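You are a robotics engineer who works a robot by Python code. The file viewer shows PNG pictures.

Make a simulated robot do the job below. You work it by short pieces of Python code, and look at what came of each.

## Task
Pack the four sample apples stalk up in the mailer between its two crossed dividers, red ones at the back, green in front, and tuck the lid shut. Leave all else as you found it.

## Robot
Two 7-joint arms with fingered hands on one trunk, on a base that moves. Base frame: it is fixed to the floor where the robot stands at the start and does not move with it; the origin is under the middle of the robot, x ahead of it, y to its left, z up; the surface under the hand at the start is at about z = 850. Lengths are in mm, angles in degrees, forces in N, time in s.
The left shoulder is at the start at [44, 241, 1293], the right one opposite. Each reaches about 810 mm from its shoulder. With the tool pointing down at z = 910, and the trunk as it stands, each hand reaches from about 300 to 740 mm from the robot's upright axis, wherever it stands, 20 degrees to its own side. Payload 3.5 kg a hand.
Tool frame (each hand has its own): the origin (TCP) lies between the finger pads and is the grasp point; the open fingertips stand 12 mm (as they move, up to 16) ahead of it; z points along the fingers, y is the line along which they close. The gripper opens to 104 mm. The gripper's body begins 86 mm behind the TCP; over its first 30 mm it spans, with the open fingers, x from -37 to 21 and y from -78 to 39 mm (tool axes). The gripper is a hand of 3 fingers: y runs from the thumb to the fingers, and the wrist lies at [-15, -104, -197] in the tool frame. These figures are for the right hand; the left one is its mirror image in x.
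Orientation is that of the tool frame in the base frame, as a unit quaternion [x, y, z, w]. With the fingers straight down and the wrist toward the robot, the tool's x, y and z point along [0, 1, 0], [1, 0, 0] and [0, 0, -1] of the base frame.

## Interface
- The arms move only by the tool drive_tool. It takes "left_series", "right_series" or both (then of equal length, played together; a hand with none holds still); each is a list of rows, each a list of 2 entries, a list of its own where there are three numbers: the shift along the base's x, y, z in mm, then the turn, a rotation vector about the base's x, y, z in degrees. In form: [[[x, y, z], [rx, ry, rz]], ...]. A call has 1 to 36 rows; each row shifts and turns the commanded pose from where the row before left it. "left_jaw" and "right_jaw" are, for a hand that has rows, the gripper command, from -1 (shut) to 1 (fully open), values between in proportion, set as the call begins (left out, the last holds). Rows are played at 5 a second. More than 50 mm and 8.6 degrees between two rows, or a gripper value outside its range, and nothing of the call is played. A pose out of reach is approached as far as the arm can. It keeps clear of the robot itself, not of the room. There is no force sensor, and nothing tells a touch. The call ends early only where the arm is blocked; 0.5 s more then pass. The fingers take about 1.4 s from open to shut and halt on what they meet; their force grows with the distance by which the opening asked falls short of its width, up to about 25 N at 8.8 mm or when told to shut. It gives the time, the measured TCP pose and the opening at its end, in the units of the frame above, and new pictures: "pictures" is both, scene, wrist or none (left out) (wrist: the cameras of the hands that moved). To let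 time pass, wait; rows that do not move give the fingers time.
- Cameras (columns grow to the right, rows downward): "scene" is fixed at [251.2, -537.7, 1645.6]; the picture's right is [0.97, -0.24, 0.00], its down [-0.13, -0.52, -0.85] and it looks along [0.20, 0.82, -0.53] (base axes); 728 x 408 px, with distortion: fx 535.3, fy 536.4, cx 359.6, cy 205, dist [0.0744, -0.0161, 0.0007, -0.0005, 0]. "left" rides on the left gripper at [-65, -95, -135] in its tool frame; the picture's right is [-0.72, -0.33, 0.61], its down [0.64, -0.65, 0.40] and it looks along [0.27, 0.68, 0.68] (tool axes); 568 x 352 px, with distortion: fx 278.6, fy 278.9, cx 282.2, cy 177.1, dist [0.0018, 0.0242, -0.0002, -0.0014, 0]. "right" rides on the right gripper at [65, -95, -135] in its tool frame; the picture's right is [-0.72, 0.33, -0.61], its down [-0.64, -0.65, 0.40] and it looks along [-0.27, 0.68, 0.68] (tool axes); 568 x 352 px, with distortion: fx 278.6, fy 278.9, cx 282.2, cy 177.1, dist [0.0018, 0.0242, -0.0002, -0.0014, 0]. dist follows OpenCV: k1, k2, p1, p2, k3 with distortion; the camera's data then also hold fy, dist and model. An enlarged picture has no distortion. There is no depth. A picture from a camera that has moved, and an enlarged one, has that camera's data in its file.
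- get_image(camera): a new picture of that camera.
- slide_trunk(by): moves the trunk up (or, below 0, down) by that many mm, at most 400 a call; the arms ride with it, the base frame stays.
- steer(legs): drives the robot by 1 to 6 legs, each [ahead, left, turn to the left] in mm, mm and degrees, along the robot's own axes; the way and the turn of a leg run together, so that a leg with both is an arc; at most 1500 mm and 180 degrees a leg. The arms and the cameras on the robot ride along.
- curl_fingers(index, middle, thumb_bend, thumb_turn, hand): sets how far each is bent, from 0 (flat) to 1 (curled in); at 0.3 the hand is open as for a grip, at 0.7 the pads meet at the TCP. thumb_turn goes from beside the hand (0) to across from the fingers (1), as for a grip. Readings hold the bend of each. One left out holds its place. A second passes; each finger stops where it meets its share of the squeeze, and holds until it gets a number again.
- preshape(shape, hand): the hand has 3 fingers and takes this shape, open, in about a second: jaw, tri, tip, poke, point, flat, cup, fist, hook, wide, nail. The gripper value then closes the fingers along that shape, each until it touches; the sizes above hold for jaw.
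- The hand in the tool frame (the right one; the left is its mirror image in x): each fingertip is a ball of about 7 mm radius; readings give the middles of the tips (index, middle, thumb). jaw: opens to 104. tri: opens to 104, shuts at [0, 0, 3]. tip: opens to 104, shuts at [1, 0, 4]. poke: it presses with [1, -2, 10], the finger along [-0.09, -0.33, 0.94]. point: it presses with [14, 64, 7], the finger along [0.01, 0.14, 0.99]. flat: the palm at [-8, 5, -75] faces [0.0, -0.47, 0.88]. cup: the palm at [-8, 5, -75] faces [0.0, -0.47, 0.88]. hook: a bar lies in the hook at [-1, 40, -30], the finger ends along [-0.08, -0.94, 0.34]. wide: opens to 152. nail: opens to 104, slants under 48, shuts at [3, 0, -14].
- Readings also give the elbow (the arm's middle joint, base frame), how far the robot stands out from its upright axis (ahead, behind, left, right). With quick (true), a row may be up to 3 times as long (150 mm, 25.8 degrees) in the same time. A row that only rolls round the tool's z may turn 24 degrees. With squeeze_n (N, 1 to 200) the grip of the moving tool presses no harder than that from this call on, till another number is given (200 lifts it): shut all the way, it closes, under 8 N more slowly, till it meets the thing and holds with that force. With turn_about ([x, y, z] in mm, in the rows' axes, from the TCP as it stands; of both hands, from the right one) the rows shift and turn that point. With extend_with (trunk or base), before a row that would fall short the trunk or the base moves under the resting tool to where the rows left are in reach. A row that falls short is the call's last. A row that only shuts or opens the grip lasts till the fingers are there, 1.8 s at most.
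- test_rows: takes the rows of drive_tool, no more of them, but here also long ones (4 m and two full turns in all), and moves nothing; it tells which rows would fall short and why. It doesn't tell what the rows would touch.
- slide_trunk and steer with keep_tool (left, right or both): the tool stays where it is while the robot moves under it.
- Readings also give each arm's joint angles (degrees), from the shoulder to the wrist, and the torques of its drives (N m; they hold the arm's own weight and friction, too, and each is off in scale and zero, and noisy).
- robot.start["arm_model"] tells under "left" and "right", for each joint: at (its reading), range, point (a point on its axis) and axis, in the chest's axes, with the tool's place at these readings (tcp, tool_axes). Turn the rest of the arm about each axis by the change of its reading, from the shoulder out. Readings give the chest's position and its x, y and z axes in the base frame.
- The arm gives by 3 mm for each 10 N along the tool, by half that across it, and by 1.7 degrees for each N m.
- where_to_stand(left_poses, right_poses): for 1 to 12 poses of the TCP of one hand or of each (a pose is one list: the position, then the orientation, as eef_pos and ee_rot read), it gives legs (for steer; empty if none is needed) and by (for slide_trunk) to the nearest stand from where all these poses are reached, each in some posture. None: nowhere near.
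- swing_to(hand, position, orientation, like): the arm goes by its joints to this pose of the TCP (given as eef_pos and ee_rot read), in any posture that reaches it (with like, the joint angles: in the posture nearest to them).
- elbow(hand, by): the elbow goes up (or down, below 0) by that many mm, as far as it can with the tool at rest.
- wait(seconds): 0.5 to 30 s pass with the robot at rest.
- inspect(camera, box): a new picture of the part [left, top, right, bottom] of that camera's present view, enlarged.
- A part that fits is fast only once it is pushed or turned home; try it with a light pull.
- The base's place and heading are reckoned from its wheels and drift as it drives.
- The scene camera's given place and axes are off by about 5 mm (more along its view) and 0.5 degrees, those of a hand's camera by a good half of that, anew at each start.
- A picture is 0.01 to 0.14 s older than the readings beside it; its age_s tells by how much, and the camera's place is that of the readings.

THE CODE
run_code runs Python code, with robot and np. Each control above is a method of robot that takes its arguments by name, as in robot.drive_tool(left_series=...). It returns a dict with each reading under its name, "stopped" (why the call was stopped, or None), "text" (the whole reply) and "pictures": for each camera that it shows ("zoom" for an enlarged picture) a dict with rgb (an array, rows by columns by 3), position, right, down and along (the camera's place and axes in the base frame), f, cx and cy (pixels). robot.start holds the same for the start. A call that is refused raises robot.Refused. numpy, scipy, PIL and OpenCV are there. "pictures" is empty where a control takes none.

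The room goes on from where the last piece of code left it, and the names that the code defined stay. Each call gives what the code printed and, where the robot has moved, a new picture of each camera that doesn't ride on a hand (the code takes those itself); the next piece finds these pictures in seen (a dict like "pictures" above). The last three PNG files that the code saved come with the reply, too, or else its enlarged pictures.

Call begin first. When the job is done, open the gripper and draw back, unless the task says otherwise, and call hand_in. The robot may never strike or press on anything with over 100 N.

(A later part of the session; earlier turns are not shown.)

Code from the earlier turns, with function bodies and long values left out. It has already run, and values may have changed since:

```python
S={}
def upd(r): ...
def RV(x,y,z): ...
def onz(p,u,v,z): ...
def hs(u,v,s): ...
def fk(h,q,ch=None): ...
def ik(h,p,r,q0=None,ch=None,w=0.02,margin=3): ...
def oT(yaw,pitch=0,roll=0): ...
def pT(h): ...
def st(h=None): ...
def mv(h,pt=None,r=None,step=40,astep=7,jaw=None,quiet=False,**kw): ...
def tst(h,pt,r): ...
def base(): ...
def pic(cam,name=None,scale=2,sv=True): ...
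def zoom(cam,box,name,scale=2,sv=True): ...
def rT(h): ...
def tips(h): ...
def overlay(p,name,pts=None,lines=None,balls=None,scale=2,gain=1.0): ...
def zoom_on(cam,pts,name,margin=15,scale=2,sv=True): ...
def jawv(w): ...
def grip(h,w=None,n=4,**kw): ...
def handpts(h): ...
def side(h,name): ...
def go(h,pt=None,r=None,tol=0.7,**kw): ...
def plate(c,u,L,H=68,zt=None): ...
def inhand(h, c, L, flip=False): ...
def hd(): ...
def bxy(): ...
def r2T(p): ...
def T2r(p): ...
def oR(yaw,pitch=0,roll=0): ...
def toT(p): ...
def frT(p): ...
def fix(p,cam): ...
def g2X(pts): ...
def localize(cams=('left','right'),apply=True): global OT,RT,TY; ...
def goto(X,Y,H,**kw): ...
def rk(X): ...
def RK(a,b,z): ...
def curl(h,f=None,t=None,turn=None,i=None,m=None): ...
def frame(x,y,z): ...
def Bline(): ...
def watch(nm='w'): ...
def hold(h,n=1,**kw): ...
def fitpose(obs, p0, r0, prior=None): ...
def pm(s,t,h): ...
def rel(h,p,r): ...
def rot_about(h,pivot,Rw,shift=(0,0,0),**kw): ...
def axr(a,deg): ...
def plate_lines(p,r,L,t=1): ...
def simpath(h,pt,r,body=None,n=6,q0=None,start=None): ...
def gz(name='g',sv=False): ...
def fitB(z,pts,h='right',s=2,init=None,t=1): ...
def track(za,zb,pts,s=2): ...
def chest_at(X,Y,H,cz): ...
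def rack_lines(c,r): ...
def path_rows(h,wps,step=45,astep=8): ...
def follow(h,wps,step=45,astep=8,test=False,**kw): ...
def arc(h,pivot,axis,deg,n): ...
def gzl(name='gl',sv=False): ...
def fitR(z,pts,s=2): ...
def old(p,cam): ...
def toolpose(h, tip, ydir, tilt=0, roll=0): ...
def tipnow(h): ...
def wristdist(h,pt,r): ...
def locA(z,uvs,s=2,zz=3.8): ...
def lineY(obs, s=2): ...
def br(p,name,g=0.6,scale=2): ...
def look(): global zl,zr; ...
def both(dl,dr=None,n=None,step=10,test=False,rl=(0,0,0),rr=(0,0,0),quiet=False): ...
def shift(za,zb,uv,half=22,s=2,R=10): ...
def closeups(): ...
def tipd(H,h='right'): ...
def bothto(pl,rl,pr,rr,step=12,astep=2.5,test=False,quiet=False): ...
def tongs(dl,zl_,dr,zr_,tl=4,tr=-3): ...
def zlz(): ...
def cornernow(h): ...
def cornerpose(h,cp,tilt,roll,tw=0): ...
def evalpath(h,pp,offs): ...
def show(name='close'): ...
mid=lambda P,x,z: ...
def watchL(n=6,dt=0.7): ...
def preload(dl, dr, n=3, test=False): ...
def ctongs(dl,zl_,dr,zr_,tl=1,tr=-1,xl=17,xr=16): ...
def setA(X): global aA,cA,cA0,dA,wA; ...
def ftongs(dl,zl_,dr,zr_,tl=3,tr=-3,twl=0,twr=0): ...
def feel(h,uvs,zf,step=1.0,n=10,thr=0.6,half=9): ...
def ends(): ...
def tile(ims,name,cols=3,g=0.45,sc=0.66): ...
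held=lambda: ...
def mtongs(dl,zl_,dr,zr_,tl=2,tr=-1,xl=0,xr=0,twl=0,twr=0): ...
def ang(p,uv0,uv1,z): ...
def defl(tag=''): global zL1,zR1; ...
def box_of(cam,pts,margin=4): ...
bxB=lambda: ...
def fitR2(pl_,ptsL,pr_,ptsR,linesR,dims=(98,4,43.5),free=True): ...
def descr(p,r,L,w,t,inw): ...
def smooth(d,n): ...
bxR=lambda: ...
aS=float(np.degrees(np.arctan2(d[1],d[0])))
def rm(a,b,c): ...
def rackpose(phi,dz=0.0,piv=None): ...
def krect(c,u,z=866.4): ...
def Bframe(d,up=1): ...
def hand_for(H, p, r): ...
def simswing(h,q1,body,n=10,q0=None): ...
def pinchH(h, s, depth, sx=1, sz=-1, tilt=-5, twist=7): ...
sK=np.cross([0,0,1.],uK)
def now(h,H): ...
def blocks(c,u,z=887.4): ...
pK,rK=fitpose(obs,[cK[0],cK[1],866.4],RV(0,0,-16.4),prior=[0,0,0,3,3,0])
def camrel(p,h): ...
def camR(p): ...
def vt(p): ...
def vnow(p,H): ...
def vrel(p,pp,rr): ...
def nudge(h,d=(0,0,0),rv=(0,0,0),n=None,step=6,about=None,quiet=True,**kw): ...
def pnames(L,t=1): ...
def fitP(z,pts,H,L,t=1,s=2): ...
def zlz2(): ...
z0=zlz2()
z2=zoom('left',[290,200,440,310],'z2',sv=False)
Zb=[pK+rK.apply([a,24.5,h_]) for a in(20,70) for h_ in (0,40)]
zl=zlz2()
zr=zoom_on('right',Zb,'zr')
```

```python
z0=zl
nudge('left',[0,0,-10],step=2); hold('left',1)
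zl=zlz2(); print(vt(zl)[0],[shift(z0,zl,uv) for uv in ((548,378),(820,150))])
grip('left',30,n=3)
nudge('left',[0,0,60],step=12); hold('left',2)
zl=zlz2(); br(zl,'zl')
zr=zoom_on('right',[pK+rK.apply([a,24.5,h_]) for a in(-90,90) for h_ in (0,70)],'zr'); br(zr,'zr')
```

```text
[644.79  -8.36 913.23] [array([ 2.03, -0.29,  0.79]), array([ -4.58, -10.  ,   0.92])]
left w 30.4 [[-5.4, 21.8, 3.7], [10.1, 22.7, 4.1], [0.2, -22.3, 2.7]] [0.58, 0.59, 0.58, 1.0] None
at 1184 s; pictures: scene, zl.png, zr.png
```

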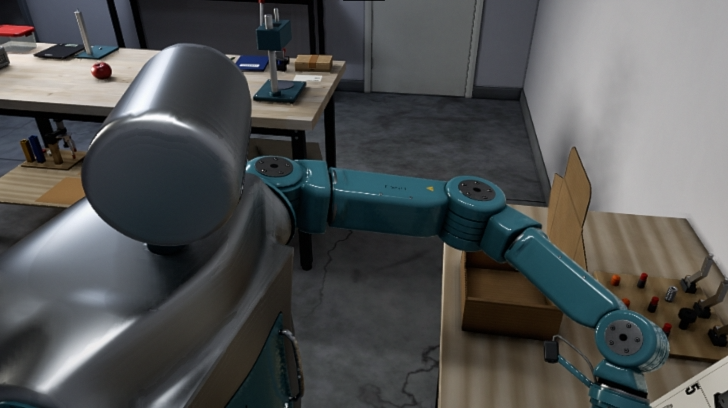

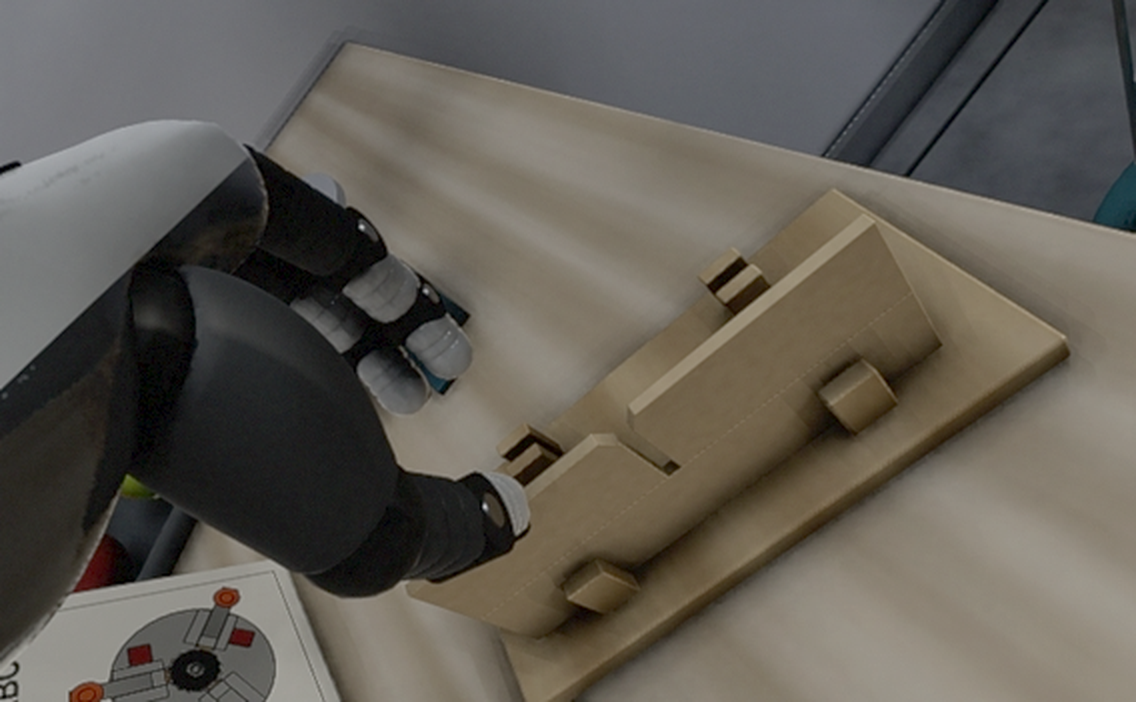

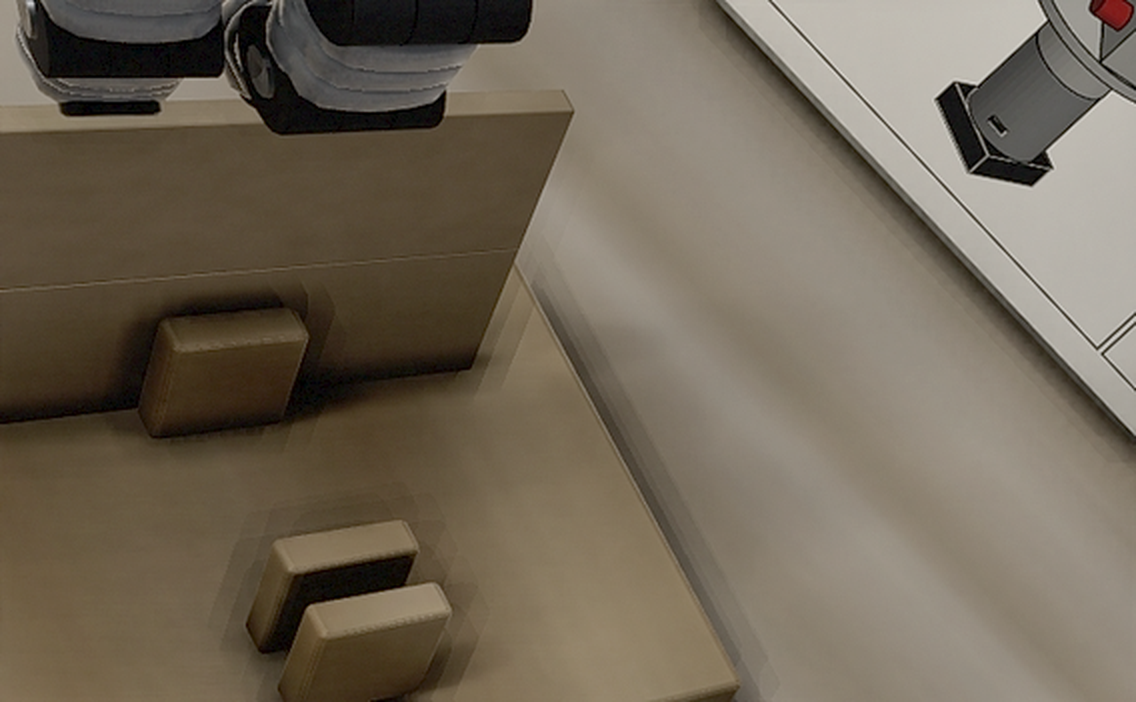

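```python
import linecache
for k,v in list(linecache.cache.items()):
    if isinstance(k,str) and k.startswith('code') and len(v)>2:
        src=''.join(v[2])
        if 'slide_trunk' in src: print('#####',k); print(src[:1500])
nudge('left',[0,0,70],step=25)
p=bxy()+RV(0,0,hd()).apply([520,200,0]); p[2]=1090
mv('left',p,oR(-20,5))
```

```text
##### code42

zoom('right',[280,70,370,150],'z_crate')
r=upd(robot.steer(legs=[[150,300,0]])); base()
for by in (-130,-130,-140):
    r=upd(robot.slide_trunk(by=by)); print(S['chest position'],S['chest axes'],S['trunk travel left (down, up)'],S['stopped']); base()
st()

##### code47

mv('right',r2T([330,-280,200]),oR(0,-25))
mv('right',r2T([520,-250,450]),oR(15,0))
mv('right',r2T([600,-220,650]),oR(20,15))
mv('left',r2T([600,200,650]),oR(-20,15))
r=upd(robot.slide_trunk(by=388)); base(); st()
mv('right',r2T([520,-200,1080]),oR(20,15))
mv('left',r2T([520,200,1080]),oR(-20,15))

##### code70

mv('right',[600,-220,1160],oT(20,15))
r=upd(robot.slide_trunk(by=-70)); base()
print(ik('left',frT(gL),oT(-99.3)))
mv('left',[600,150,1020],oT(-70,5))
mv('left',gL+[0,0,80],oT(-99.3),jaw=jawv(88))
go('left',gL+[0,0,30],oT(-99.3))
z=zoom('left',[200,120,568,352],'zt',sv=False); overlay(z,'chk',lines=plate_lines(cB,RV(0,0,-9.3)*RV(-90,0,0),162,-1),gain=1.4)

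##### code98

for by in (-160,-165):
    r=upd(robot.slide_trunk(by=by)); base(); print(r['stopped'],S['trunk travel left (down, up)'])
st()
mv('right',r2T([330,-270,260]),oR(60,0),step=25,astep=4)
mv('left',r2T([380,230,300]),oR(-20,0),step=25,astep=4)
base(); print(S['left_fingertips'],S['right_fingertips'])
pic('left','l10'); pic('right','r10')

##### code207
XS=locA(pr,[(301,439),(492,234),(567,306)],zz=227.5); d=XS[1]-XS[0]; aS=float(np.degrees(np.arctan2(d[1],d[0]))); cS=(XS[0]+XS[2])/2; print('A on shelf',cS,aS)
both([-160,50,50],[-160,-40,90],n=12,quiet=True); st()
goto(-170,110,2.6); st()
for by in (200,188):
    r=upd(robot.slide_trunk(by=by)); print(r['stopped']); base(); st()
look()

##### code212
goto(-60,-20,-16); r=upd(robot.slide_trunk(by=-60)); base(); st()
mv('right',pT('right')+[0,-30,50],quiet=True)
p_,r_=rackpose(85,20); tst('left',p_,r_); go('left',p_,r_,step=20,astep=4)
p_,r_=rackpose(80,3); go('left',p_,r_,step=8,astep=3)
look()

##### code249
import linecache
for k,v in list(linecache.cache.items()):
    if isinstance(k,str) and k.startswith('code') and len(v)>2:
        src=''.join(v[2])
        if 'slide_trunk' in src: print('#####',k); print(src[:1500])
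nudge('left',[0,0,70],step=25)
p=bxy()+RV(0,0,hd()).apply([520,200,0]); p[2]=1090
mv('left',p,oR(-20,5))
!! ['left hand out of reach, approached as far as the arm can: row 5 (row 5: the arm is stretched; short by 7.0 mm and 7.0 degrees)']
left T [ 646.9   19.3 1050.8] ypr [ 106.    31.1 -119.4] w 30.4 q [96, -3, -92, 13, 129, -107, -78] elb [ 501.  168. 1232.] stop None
at 1186 s; pictures: scene
```

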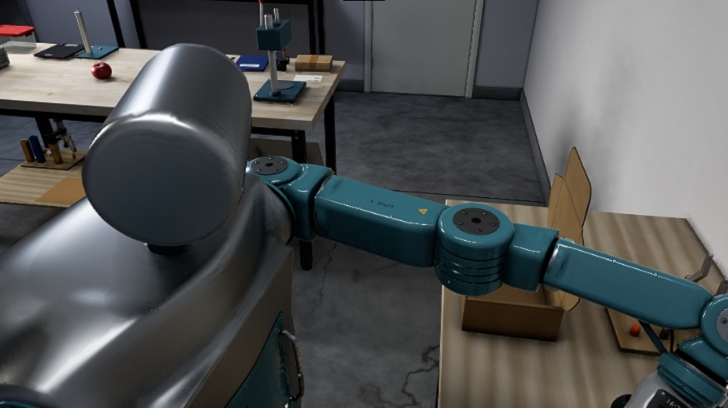

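```python
R0=frame([0,1,0],[1,0,0],[0,0,-1])
st()
print(toT(fk('left',S['left_joint angles'])[2]).round(), rT('left').as_matrix())
print(pT('left')+rT('left').apply([-65,-95,-135]))
pr=pic('right','pr'); pl=pic('left','pl')
```

```text
left T [ 646.9   19.3 1050.8] ypr [-116.1   -0.9  -20.5] w 30.4 q [96, -3, -92, 13, 129, -107, -78] elb [ 501.  168. 1232.] stop None
right T [ 608.3 -244.6 1129.3] ypr [12.2 10.   0.1] w 69.6 q [93, 58, -72, 118, 65, -68, 43] elb [ 292. -488. 1231.] stop None
[[ 201.  188. 1234.]
 [ 211.  255. 1234.]
 [ 299.  236. 1234.]
 [ 500.  166. 1234.]
 [ 593.  155. 1235.]
 [ 765.   75. 1234.]
 [ 737.   52. 1192.]] [[ 0.84 -0.44 -0.31]
 [-0.41 -0.9   0.17]
 [-0.35 -0.02 -0.94]]
[ 675.56  108.53 1201.44]
at 1186 s; pictures: pr.png, pl.png
```

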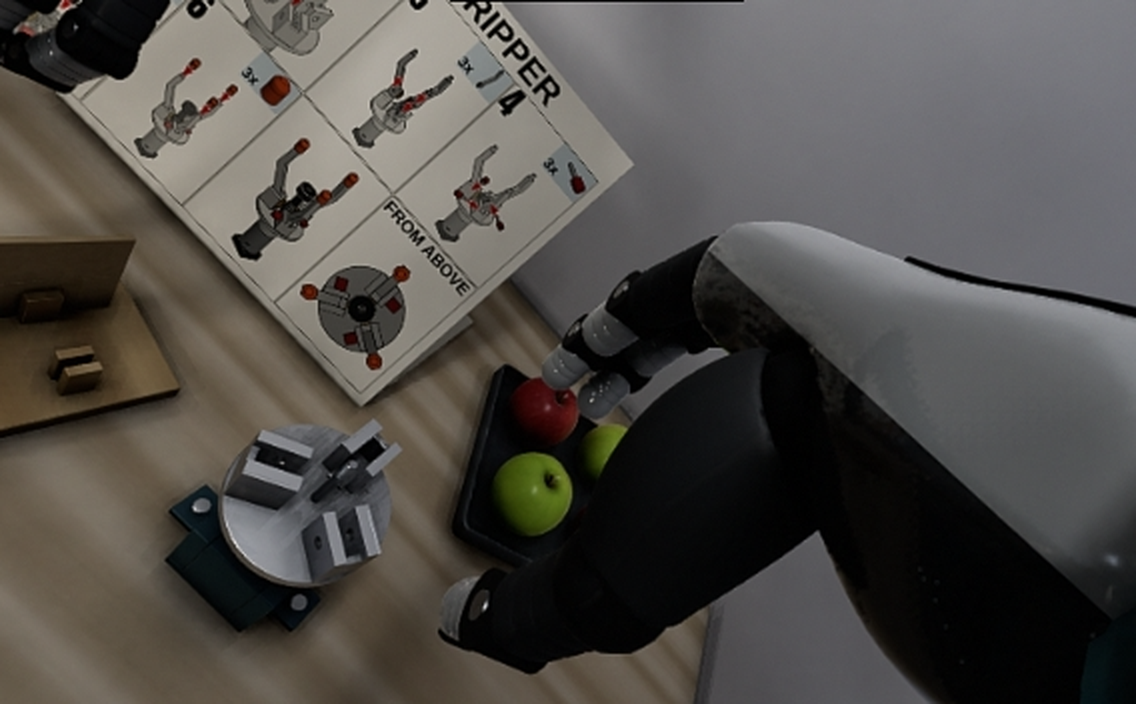

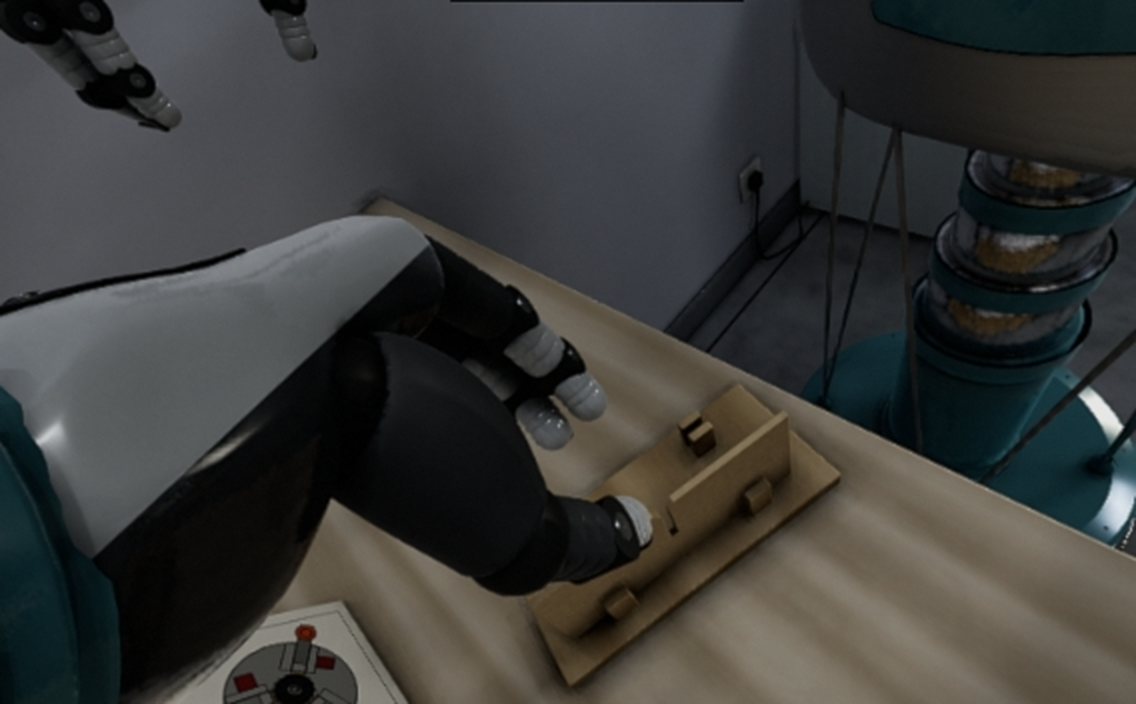

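```python
import types,dis
used=set()
def scan(c):
    for i in dis.get_instructions(c):
        if i.opname=='LOAD_GLOBAL': used.add(i.argval)
    for k in c.co_consts:
        if isinstance(k,types.CodeType): scan(k)
for k,v in list(globals().items()):
    if isinstance(v,types.FunctionType) and v.__code__.co_filename.startswith('code'): scan(v.__code__)
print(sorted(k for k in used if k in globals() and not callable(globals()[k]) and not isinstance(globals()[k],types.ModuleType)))
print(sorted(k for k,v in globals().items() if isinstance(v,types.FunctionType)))
_mv0=mv
def mv(h,pt=None,r=None,step=40,astep=7,jaw=None,quiet=False,**kw):
    res=_mv0(h,pt,r,step,astep,jaw,quiet,**kw)
    if 'out of reach' in res['text'] or res['stopped']: raise RuntimeError('fell short')
    return res
p=bxy()+RV(0,0,hd()).apply([520,200,0]); p[2]=1090
tst('left',p,oR(-20,5)); mv('left',p,oR(-20,5))
goto(-170,90,0); st()
```

```text
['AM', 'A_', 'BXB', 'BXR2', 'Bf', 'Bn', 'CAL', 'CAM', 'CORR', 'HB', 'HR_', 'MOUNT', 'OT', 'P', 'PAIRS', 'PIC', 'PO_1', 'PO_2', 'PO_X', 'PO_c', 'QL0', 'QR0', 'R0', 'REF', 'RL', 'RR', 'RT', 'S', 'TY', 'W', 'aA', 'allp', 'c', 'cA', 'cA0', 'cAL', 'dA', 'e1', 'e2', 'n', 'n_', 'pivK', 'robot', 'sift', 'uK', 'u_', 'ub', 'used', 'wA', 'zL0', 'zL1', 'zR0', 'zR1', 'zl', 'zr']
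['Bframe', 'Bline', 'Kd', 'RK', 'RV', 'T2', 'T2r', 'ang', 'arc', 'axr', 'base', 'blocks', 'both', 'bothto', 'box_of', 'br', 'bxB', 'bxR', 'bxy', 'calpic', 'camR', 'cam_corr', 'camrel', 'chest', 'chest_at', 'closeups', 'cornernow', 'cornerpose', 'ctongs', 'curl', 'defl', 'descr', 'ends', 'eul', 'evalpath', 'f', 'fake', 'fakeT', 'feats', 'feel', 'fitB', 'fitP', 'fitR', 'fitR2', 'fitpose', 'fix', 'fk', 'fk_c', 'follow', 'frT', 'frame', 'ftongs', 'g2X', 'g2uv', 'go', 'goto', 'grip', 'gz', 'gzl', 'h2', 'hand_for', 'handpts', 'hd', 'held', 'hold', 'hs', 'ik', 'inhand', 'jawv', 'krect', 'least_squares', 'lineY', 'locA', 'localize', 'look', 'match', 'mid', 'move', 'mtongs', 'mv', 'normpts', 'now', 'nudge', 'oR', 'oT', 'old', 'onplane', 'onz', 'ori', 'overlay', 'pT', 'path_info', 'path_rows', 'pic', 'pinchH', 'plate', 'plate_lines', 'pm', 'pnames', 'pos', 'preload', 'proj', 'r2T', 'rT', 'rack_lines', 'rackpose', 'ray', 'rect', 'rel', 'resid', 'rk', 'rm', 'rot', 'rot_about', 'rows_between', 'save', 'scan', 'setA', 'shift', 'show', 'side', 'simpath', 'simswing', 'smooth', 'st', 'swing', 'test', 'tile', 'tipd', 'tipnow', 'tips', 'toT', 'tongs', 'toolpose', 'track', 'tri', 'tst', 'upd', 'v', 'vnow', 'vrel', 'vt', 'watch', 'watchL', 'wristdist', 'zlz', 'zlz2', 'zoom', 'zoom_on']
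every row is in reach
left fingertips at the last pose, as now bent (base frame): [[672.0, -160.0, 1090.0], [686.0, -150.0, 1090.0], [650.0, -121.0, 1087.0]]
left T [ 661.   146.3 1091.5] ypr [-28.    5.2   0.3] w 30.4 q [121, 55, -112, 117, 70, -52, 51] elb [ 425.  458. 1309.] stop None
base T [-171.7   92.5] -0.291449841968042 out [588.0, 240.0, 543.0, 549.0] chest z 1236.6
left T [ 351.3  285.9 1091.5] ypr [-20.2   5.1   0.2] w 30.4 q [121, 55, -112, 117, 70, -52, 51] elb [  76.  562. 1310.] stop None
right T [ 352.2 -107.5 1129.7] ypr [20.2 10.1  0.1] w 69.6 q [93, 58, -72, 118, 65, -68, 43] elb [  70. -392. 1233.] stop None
at 1193 s; pictures: scene
```

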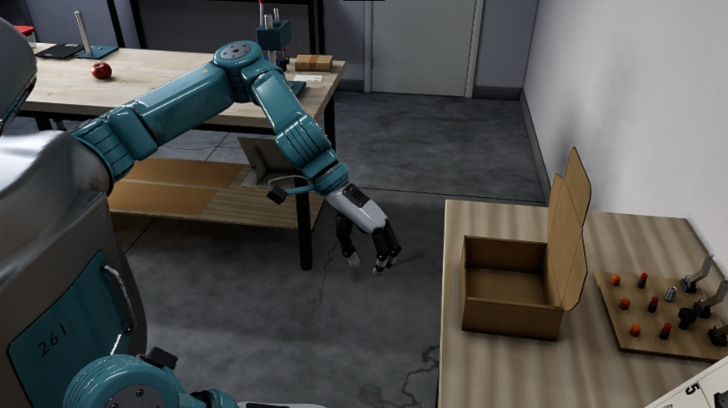

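```python
grip('left',100,n=1)
mv('left',r2T([430,220,830]),oR(-20,0)); mv('right',r2T([420,-240,830]),oR(20,0))
for by in (-160,-170):
    r=upd(robot.slide_trunk(by=by)); base(); print(r['stopped'],S['trunk travel left (down, up)'])
st()
for XYH in ((98,60,0),(98,20,0),(98,0,0),(90,20,-10)):
    ch=chest_at(*XYH,906); q,e=ik('left',frT([623,-14,236]),oT(-17),[50,15,-40,50,30,-30,30],ch); print(XYH,q.round(),round(e,1),toT(fk('left',q,ch)[2])[[1,3,5]].round().tolist())
```

```text
left w 96.6 [[-5.7, 57.1, 2.6], [11.0, 56.8, 3.9], [0.5, -57.1, 2.7]] [0.31, 0.32, 0.34, 0.98] None
left T [257.4 311.2 829.9] ypr [-20.   -0.2   0.2] w 96.6 q [84, 58, -120, 119, 18, -43, 79] elb [  62.  575. 1182.] stop None
right T [ 246.6 -150.2  831.5] ypr [19.6 -0.   0. ] w 69.6 q [57, 65, -89, 120, 24, -45, 60] elb [   7. -413. 1138.] stop None
base T [-172.19   92.62] -0.291449841968042 out [503.0, 240.0, 570.0, 578.0] chest z 1076.7
None [-171.0, 583.0]
base T [-172.05   92.56] -0.291449841968042 out [503.0, 240.0, 572.0, 580.0] chest z 908.3
None [-1.0, 753.0]
left T [258.2 312.6 500.7] ypr [-20.2   0.1   0.2] w 96.6 q [16, 63, -36, 141, 9, -59, 48] elb [  9. 592. 744.] stop None
right T [ 247.2 -150.   500.3] ypr [19.8 -0.1  0.1] w 69.6 q [6, 64, -25, 142, 11, -55, 45] elb [ -18. -413.  754.] stop None
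(98, 60, 0) [ 55. -20. -87.  15. -22. -26.  91.] 3.9 [[289.0, 300.0, 897.0], [414.0, 170.0, 653.0], [526.0, 33.0, 436.0]]
(98, 20, 0) [ 45. -10. -55.  36. -33. -28.  66.] 0.0 [[289.0, 260.0, 897.0], [388.0, 186.0, 620.0], [528.0, 31.0, 433.0]]
(98, 0, 0) [ 41.  -7. -49.  42. -31. -28.  58.] 0.0 [[289.0, 241.0, 897.0], [375.0, 183.0, 611.0], [528.0, 31.0, 433.0]]
(90, 20, -10) [ 35.   0. -41.  54. -30. -32.  58.] 0.0 [[320.0, 224.0, 897.0], [375.0, 196.0, 600.0], [528.0, 31.0, 433.0]]
at 1204 s; pictures: scene
```

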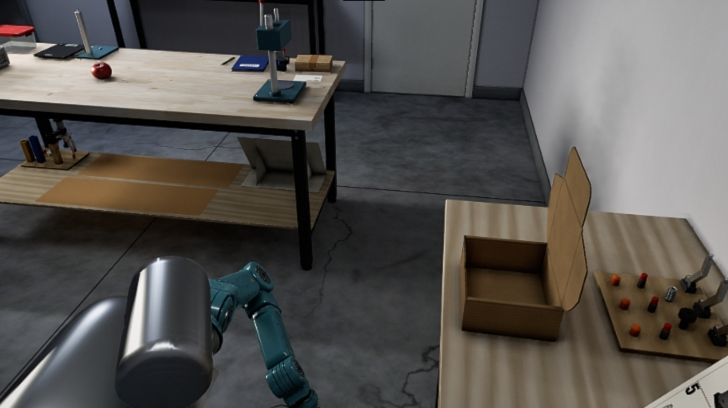

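```python
mv('left',r2T([440,120,360]),oR(-15,0)); mv('right',r2T([400,-230,370]),oR(20,0))
upd(robot.elbow(hand='right',by=-30)); base(); st()
goto(-40,25,-4); goto(88,25,-4); st()
cS=np.array([630,10,227.5])
def AL(c,a): return plate_lines(np.array(c)-[0,0,1.9],RV(0,0,a)*RV(-90,0,0),182,-1)
pl=pic('left','pl',sv=False); overlay(pl,'pl',lines=AL(cS,aS),gain=2)
pr=pic('right','pr',sv=False); overlay(pr,'pr',lines=AL(cS,aS),gain=2)
```

```text
left T [269.  210.5 360.7] ypr [-15.5  -0.   -0.1] w 96.6 q [20, 30, -48, 110, -13, -54, 47] elb [ -1. 461. 625.] stop None
right T [ 225.8 -138.1  369.5] ypr [19.8  0.1  0.1] w 69.6 q [3, 47, -33, 117, -4, -38, 41] elb [ -53. -362.  690.] stop None
base T [-172.05   92.56] -0.291449841968042 out [514.0, 240.0, 445.0, 468.0] chest z 907.1
left T [269.2 210.6 360.8] ypr [-15.5  -0.   -0.1] w 96.6 q [20, 30, -48, 110, -13, -53, 47] elb [  1. 462. 627.] stop None
right T [ 227.9 -139.4  371.2] ypr [19.8  0.1  0.1] w 69.6 q [-5, 32, -16, 117, 9, -38, 12] elb [-103. -302.  667.] stop None
base T [-36.2   28.42] -4.191449841968044 out [514.0, 240.0, 445.0, 468.0] chest z 907.9
base T [89.47 20.8 ] -4.091449841968043 out [514.0, 240.0, 445.0, 468.0] chest z 907.4
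left T [530.7 110.1 359.5] ypr [-19.6  -0.1  -0.2] w 96.6 q [20, 30, -48, 110, -13, -53, 47] elb [279. 378. 628.] stop None
right T [ 465.4 -237.   370.8] ypr [16.   0.2  0. ] w 69.6 q [-5, 32, -16, 117, 9, -38, 12] elb [ 127. -378.  667.] stop None
at 1212 s; pictures: scene, pl.png, pr.png
```

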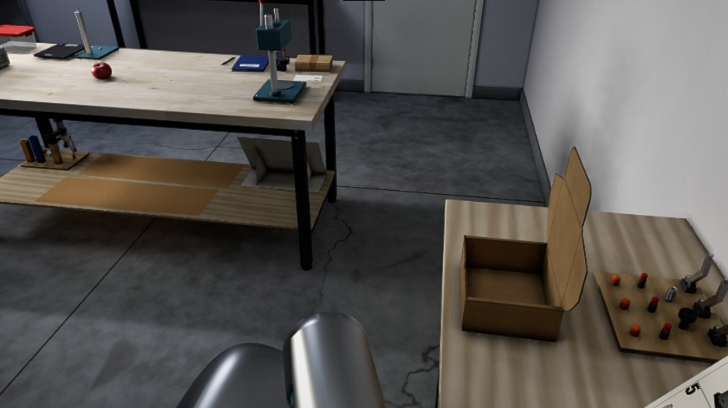

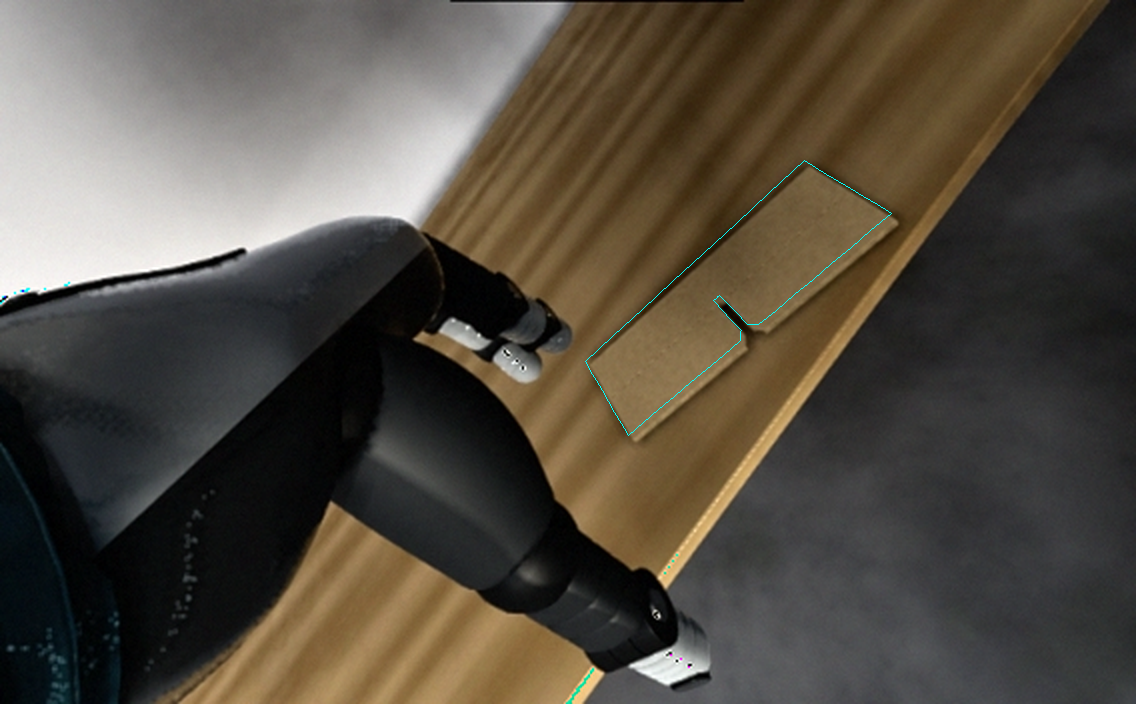

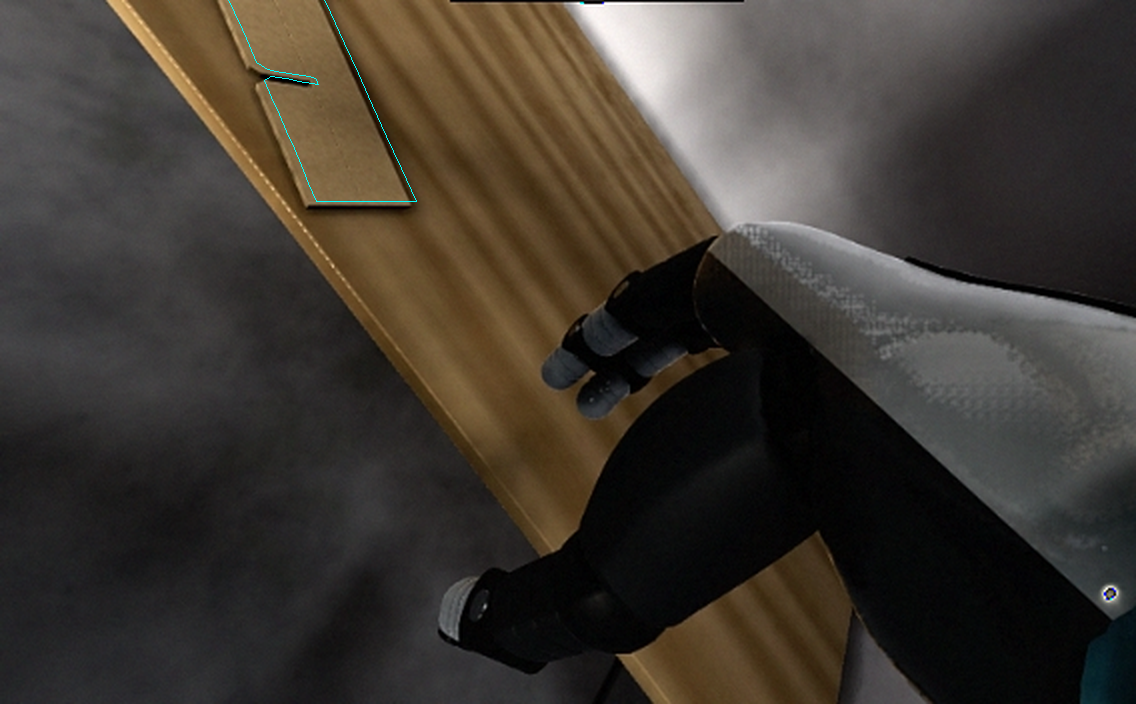

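```python
uA=RV(0,0,aS).apply([1,0,0]); g=np.array([627,8,0])-33*uA
tst('left',[g[0],g[1],236],oT(aS-90))
mv('left',[g[0],g[1],330],oT(aS-90),step=25); mv('left',[g[0],g[1],275],oT(aS-90),step=15); hold('left',2)
pl=pic('left','pl',sv=False); br(pl,'pl'); print(S['left_joint torques'] if 'left_joint torques' in S else [k for k in S if 'left' in k])
```

```text
every row is in reach
left fingertips at the last pose, as now bent (base frame): [[591.0, -319.0, 234.0], [603.0, -306.0, 233.0], [508.0, -239.0, 235.0]]
left T [617.1 -24.  332.4] ypr [-16.9  -0.1   0.2] w 96.6 q [37, 2, -51, 76, -18, -52, 47] elb [356. 234. 605.] stop None
left T [617.4 -24.4 274. ] ypr [-17.4   0.1  -0.3] w 96.6 q [39, -2, -50, 58, -24, -39, 53] elb [364. 212. 607.] stop None
[7.46, -3.45, -0.24, 4.42, -0.28, 0.3, 0.08]
at 1216 s; pictures: scene, pl.png
```

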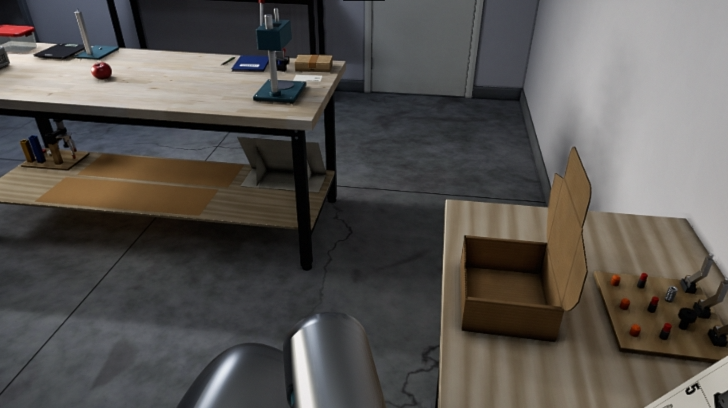

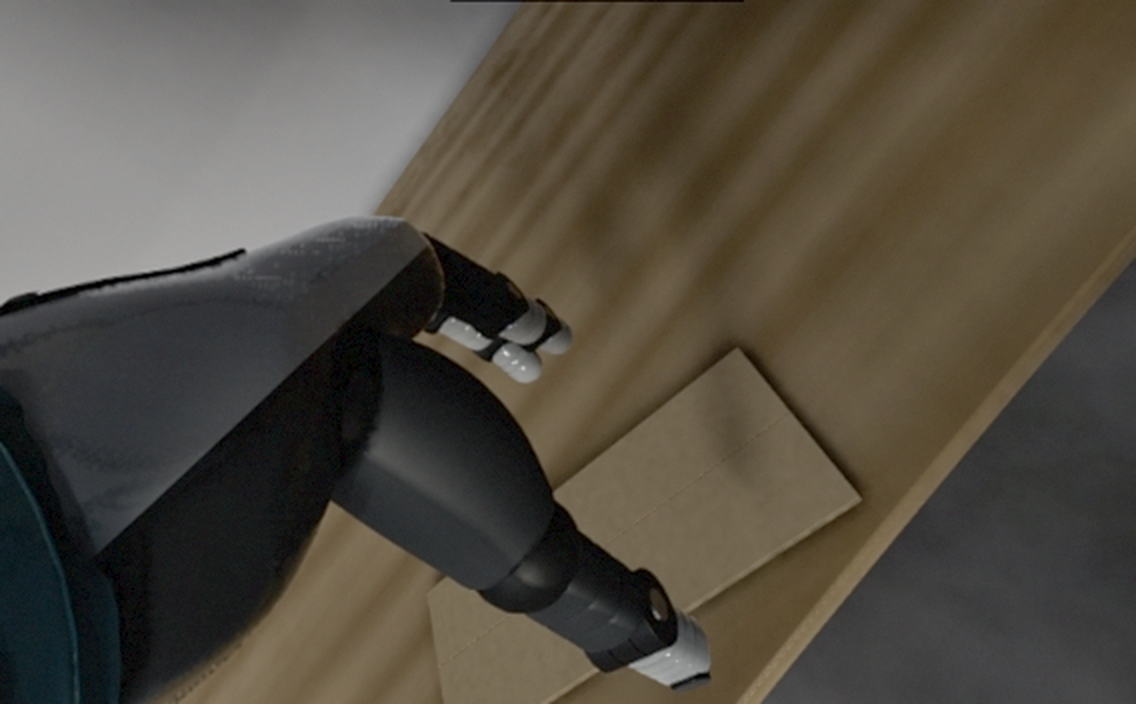

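```python
N=pnames(182,-1)
pA_,rA_=fitpose([(pl,N[k],uv,2) for k,uv in dict(a=(862,497),m=(738,348),g=(428,595),f=(439,667),n=(792,414)).items()],[627,8,226],RV(0,0,aS)*RV(-90,0,0),prior=[0,0,0,3,3,0])
print(pA_,rA_.as_euler('ZYX',degrees=True))
zsh=pA_[2]-1.9
print([onz(pl,*hs(*uv,2),zsh) for uv in ((1136,230),(960,436),(738,702))], vt(pl)[0])
aS=rA_.as_euler('ZYX',degrees=True)[0]; g=pA_+rA_.apply([-33,0,0])
grip('left',86,n=2)
mv('left',[g[0],g[1],zsh+11+7],oT(aS-90),step=10); hold('left',1)
def tq(h): return np.array(S[h+'_joint torques'])
print(tips('left'),tq('left'))
pl=pic('left','pl',sv=False); overlay(pl,'pl',lines=plate_lines(pA_,rA_,182,-1),gain=1.8)
```

```text
fit rms 0.45 max 1.0
[626.61   7.73 222.32] [ 72.56   0.04 -90.04]
[array([ 557.67, -171.68,  220.42]), array([557.94, -99.69, 220.42]), array([559.59,   2.5 , 220.42])] [617.18 -25.41 274.62]
left w 86.6 [[-5.7, 49.0, 3.5], [11.2, 50.1, 4.0], [0.0, -50.9, 3.3]] [0.37, 0.37, 0.37, 0.98] None
left T [617.2 -22.9 240.3] ypr [-17.4  -0.1   0.2] w 85.7 q [45, -5, -57, 42, -29, -31, 67] elb [386. 189. 617.] stop None
[[662.32 -43.52 236.23]
 [667.92 -27.04 236.18]
 [568.2   -7.49 236.95]] [ 7.79 -3.46  0.    3.83 -0.24  0.18  0.03]
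at 1219 s; pictures: scene, pl.png
```

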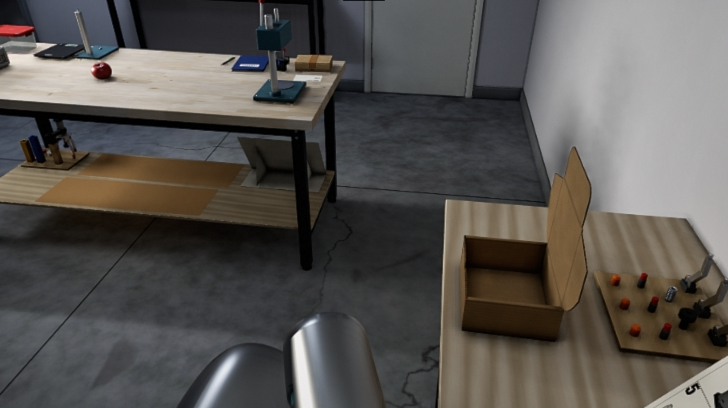

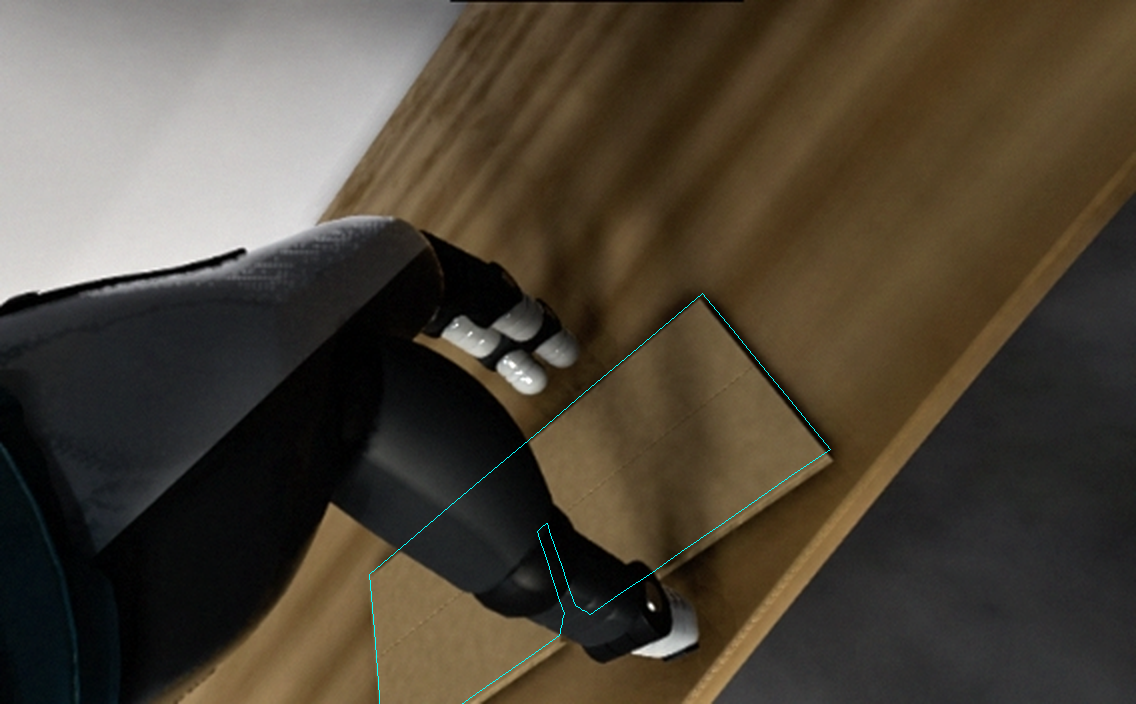

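```python
t0=tq('left')
for i in range(8):
    nudge('left',[0,0,-1.5],n=1); hold('left',1); t=tq('left')
    print(i,pT('left').round(1),(t-t0).round(2),np.array(S['left_fingertips'])[:,2])
    if (t-t0)[0]<-1.0 or (t-t0)[3]<-0.55: break
pl=pic('left','pl',sv=False); overlay(pl,'pl',lines=plate_lines(pA_,rA_,182,-1),gain=1.8)
```

```text
0 [616.6 -22.6 237.3] [ 0.23 -0.12 -0.08  0.04  0.01 -0.02  0.02] [3.9 4.  3.3]
1 [617.  -23.4 235.3] [ 0.51 -0.45 -0.18 -0.12 -0.01 -0.05  0.01] [3.9 4.  3.3]
2 [616.3 -22.9 234.3] [ 0.11 -0.65  0.1  -0.53 -0.03 -0.02  0.01] [3.9 4.  3.3]
3 [616.8 -22.9 233.1] [ 0.42 -0.38  0.18 -0.54 -0.14 -0.06  0.06] [3.9 4.  3.3]
4 [617.1 -21.9 232.8] [-0.02 -0.28  0.   -0.56 -0.06 -0.09  0.06] [3.9 4.  3.3]
at 1223 s; pictures: scene, pl.png
```

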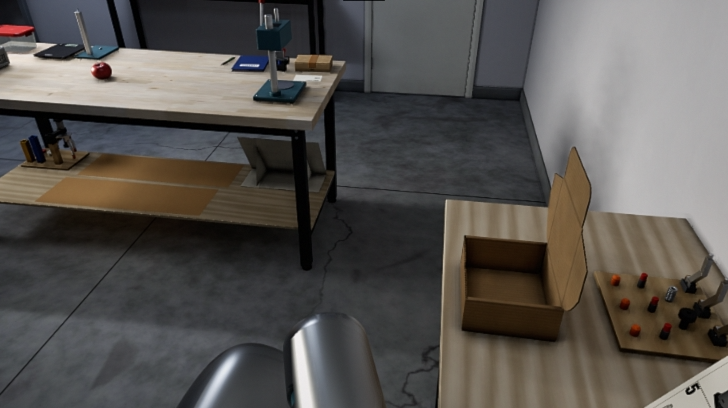

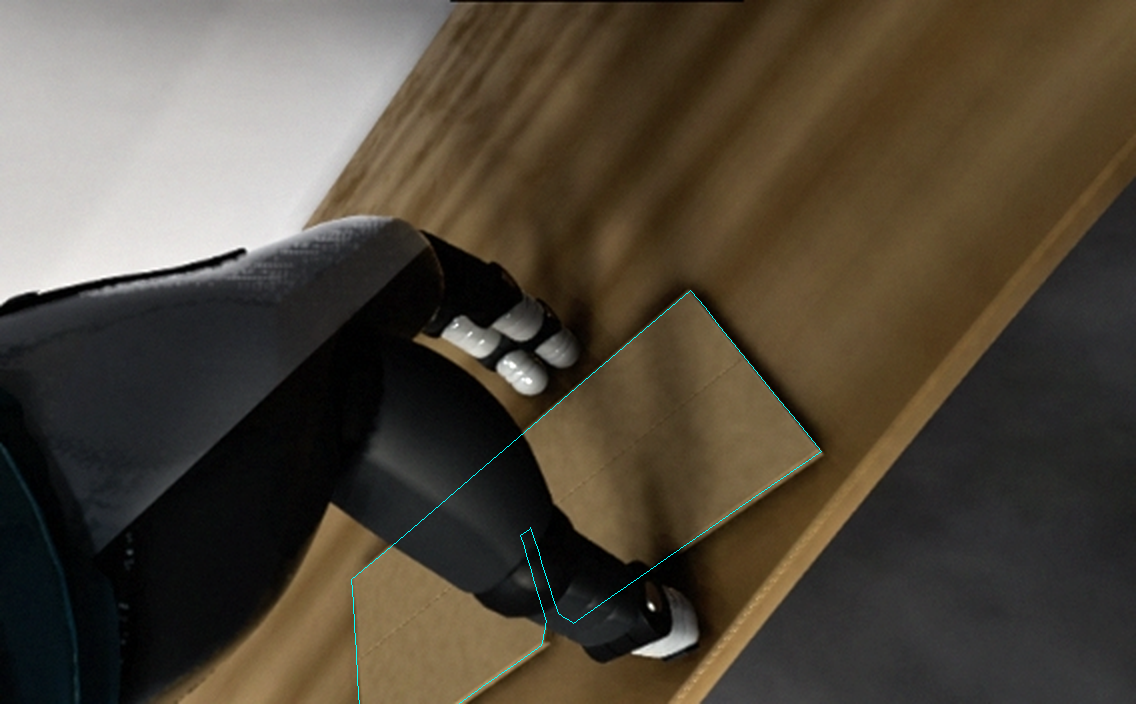

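```python
for i in range(6):
    nudge('left',[0,0,-1.0],n=1); hold('left',1); t=tq('left')
    print(i,pT('left').round(1),(t-t0).round(2),np.array(S['left_fingertips'])[:,2])
    if (t-t0)[0]<-0.6: break
zl=zoom('left',[200,130,440,345],'zl',sv=False); br(zl,'zl')
zr=zoom_on('right',[pT('left')+[a,b,0] for a in (-70,70) for b in (-60,60)],'zr'); br(zr,'zr')
```

```text
0 [617.3 -22.2 232.6] [-0.47  0.53  0.12 -0.82  0.03 -0.14  0.  ] [3.9 4.  3.3]
1 [617.2 -23.  230.4] [-0.63  0.05 -0.11 -1.61  0.16 -0.14  0.05] [3.9 4.  3.3]
at 1225 s; pictures: scene, zl.png, zr.png
```

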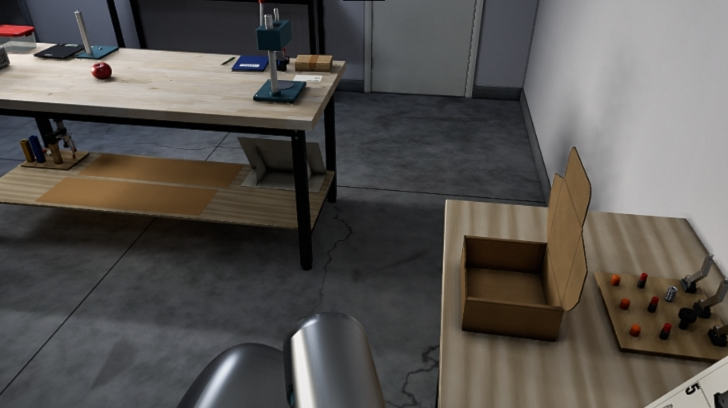

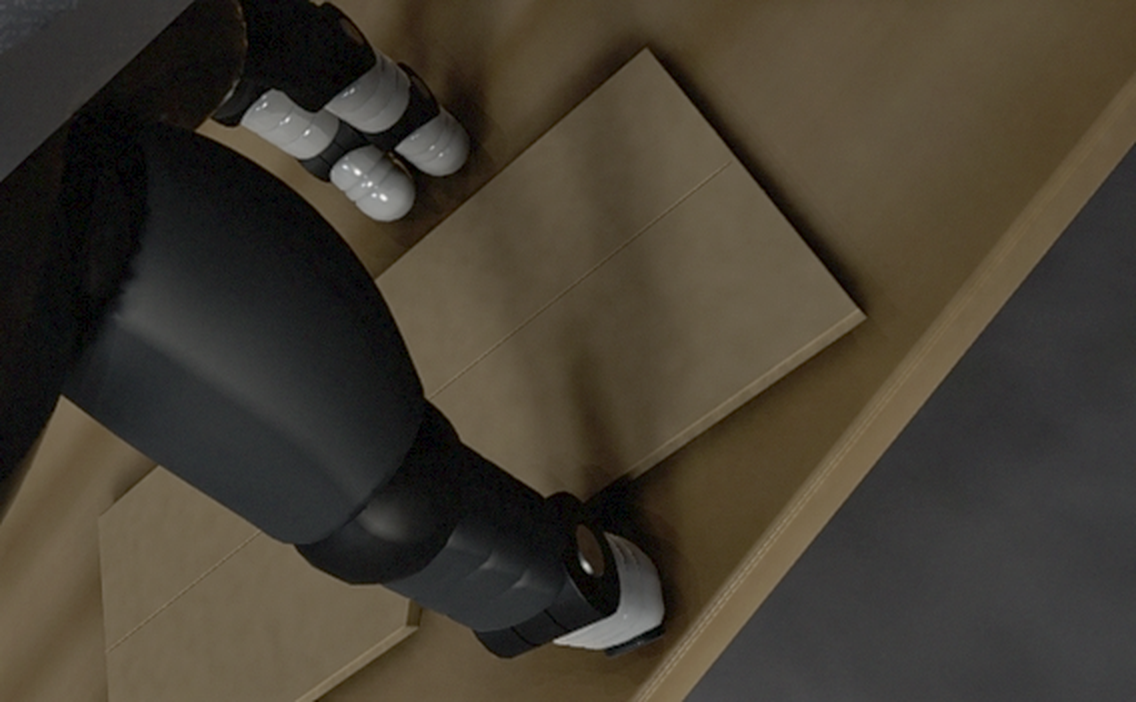

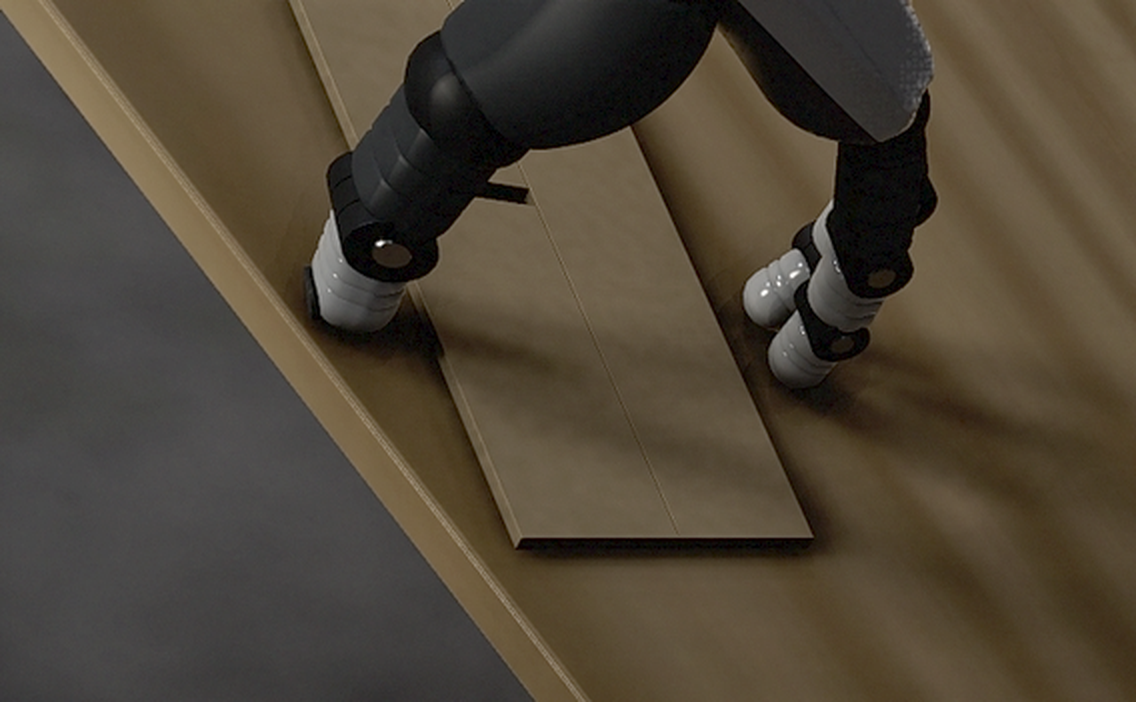

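```python
nudge('left',[0,0,0.7],n=1)
grip('left',None,n=6,squeeze_n=5); print(tq('left')-t0)
zl=zoom('left',[200,130,440,345],'zl',sv=False); br(zl,'zl')
zr=zoom_on('right',[pT('left')+[a,b,0] for a in (-70,70) for b in (-60,60)],'zr'); br(zr,'zr')
```

```text
left w 60.7 [[-6.0, 35.5, 4.5], [11.3, 35.6, 3.7], [0.5, -41.8, 2.8]] [0.48, 0.48, 0.45, 0.99] None
[-0.68  0.69 -0.15 -1.7   0.34 -0.15 -0.03]
at 1228 s; pictures: scene, zl.png, zr.png
```

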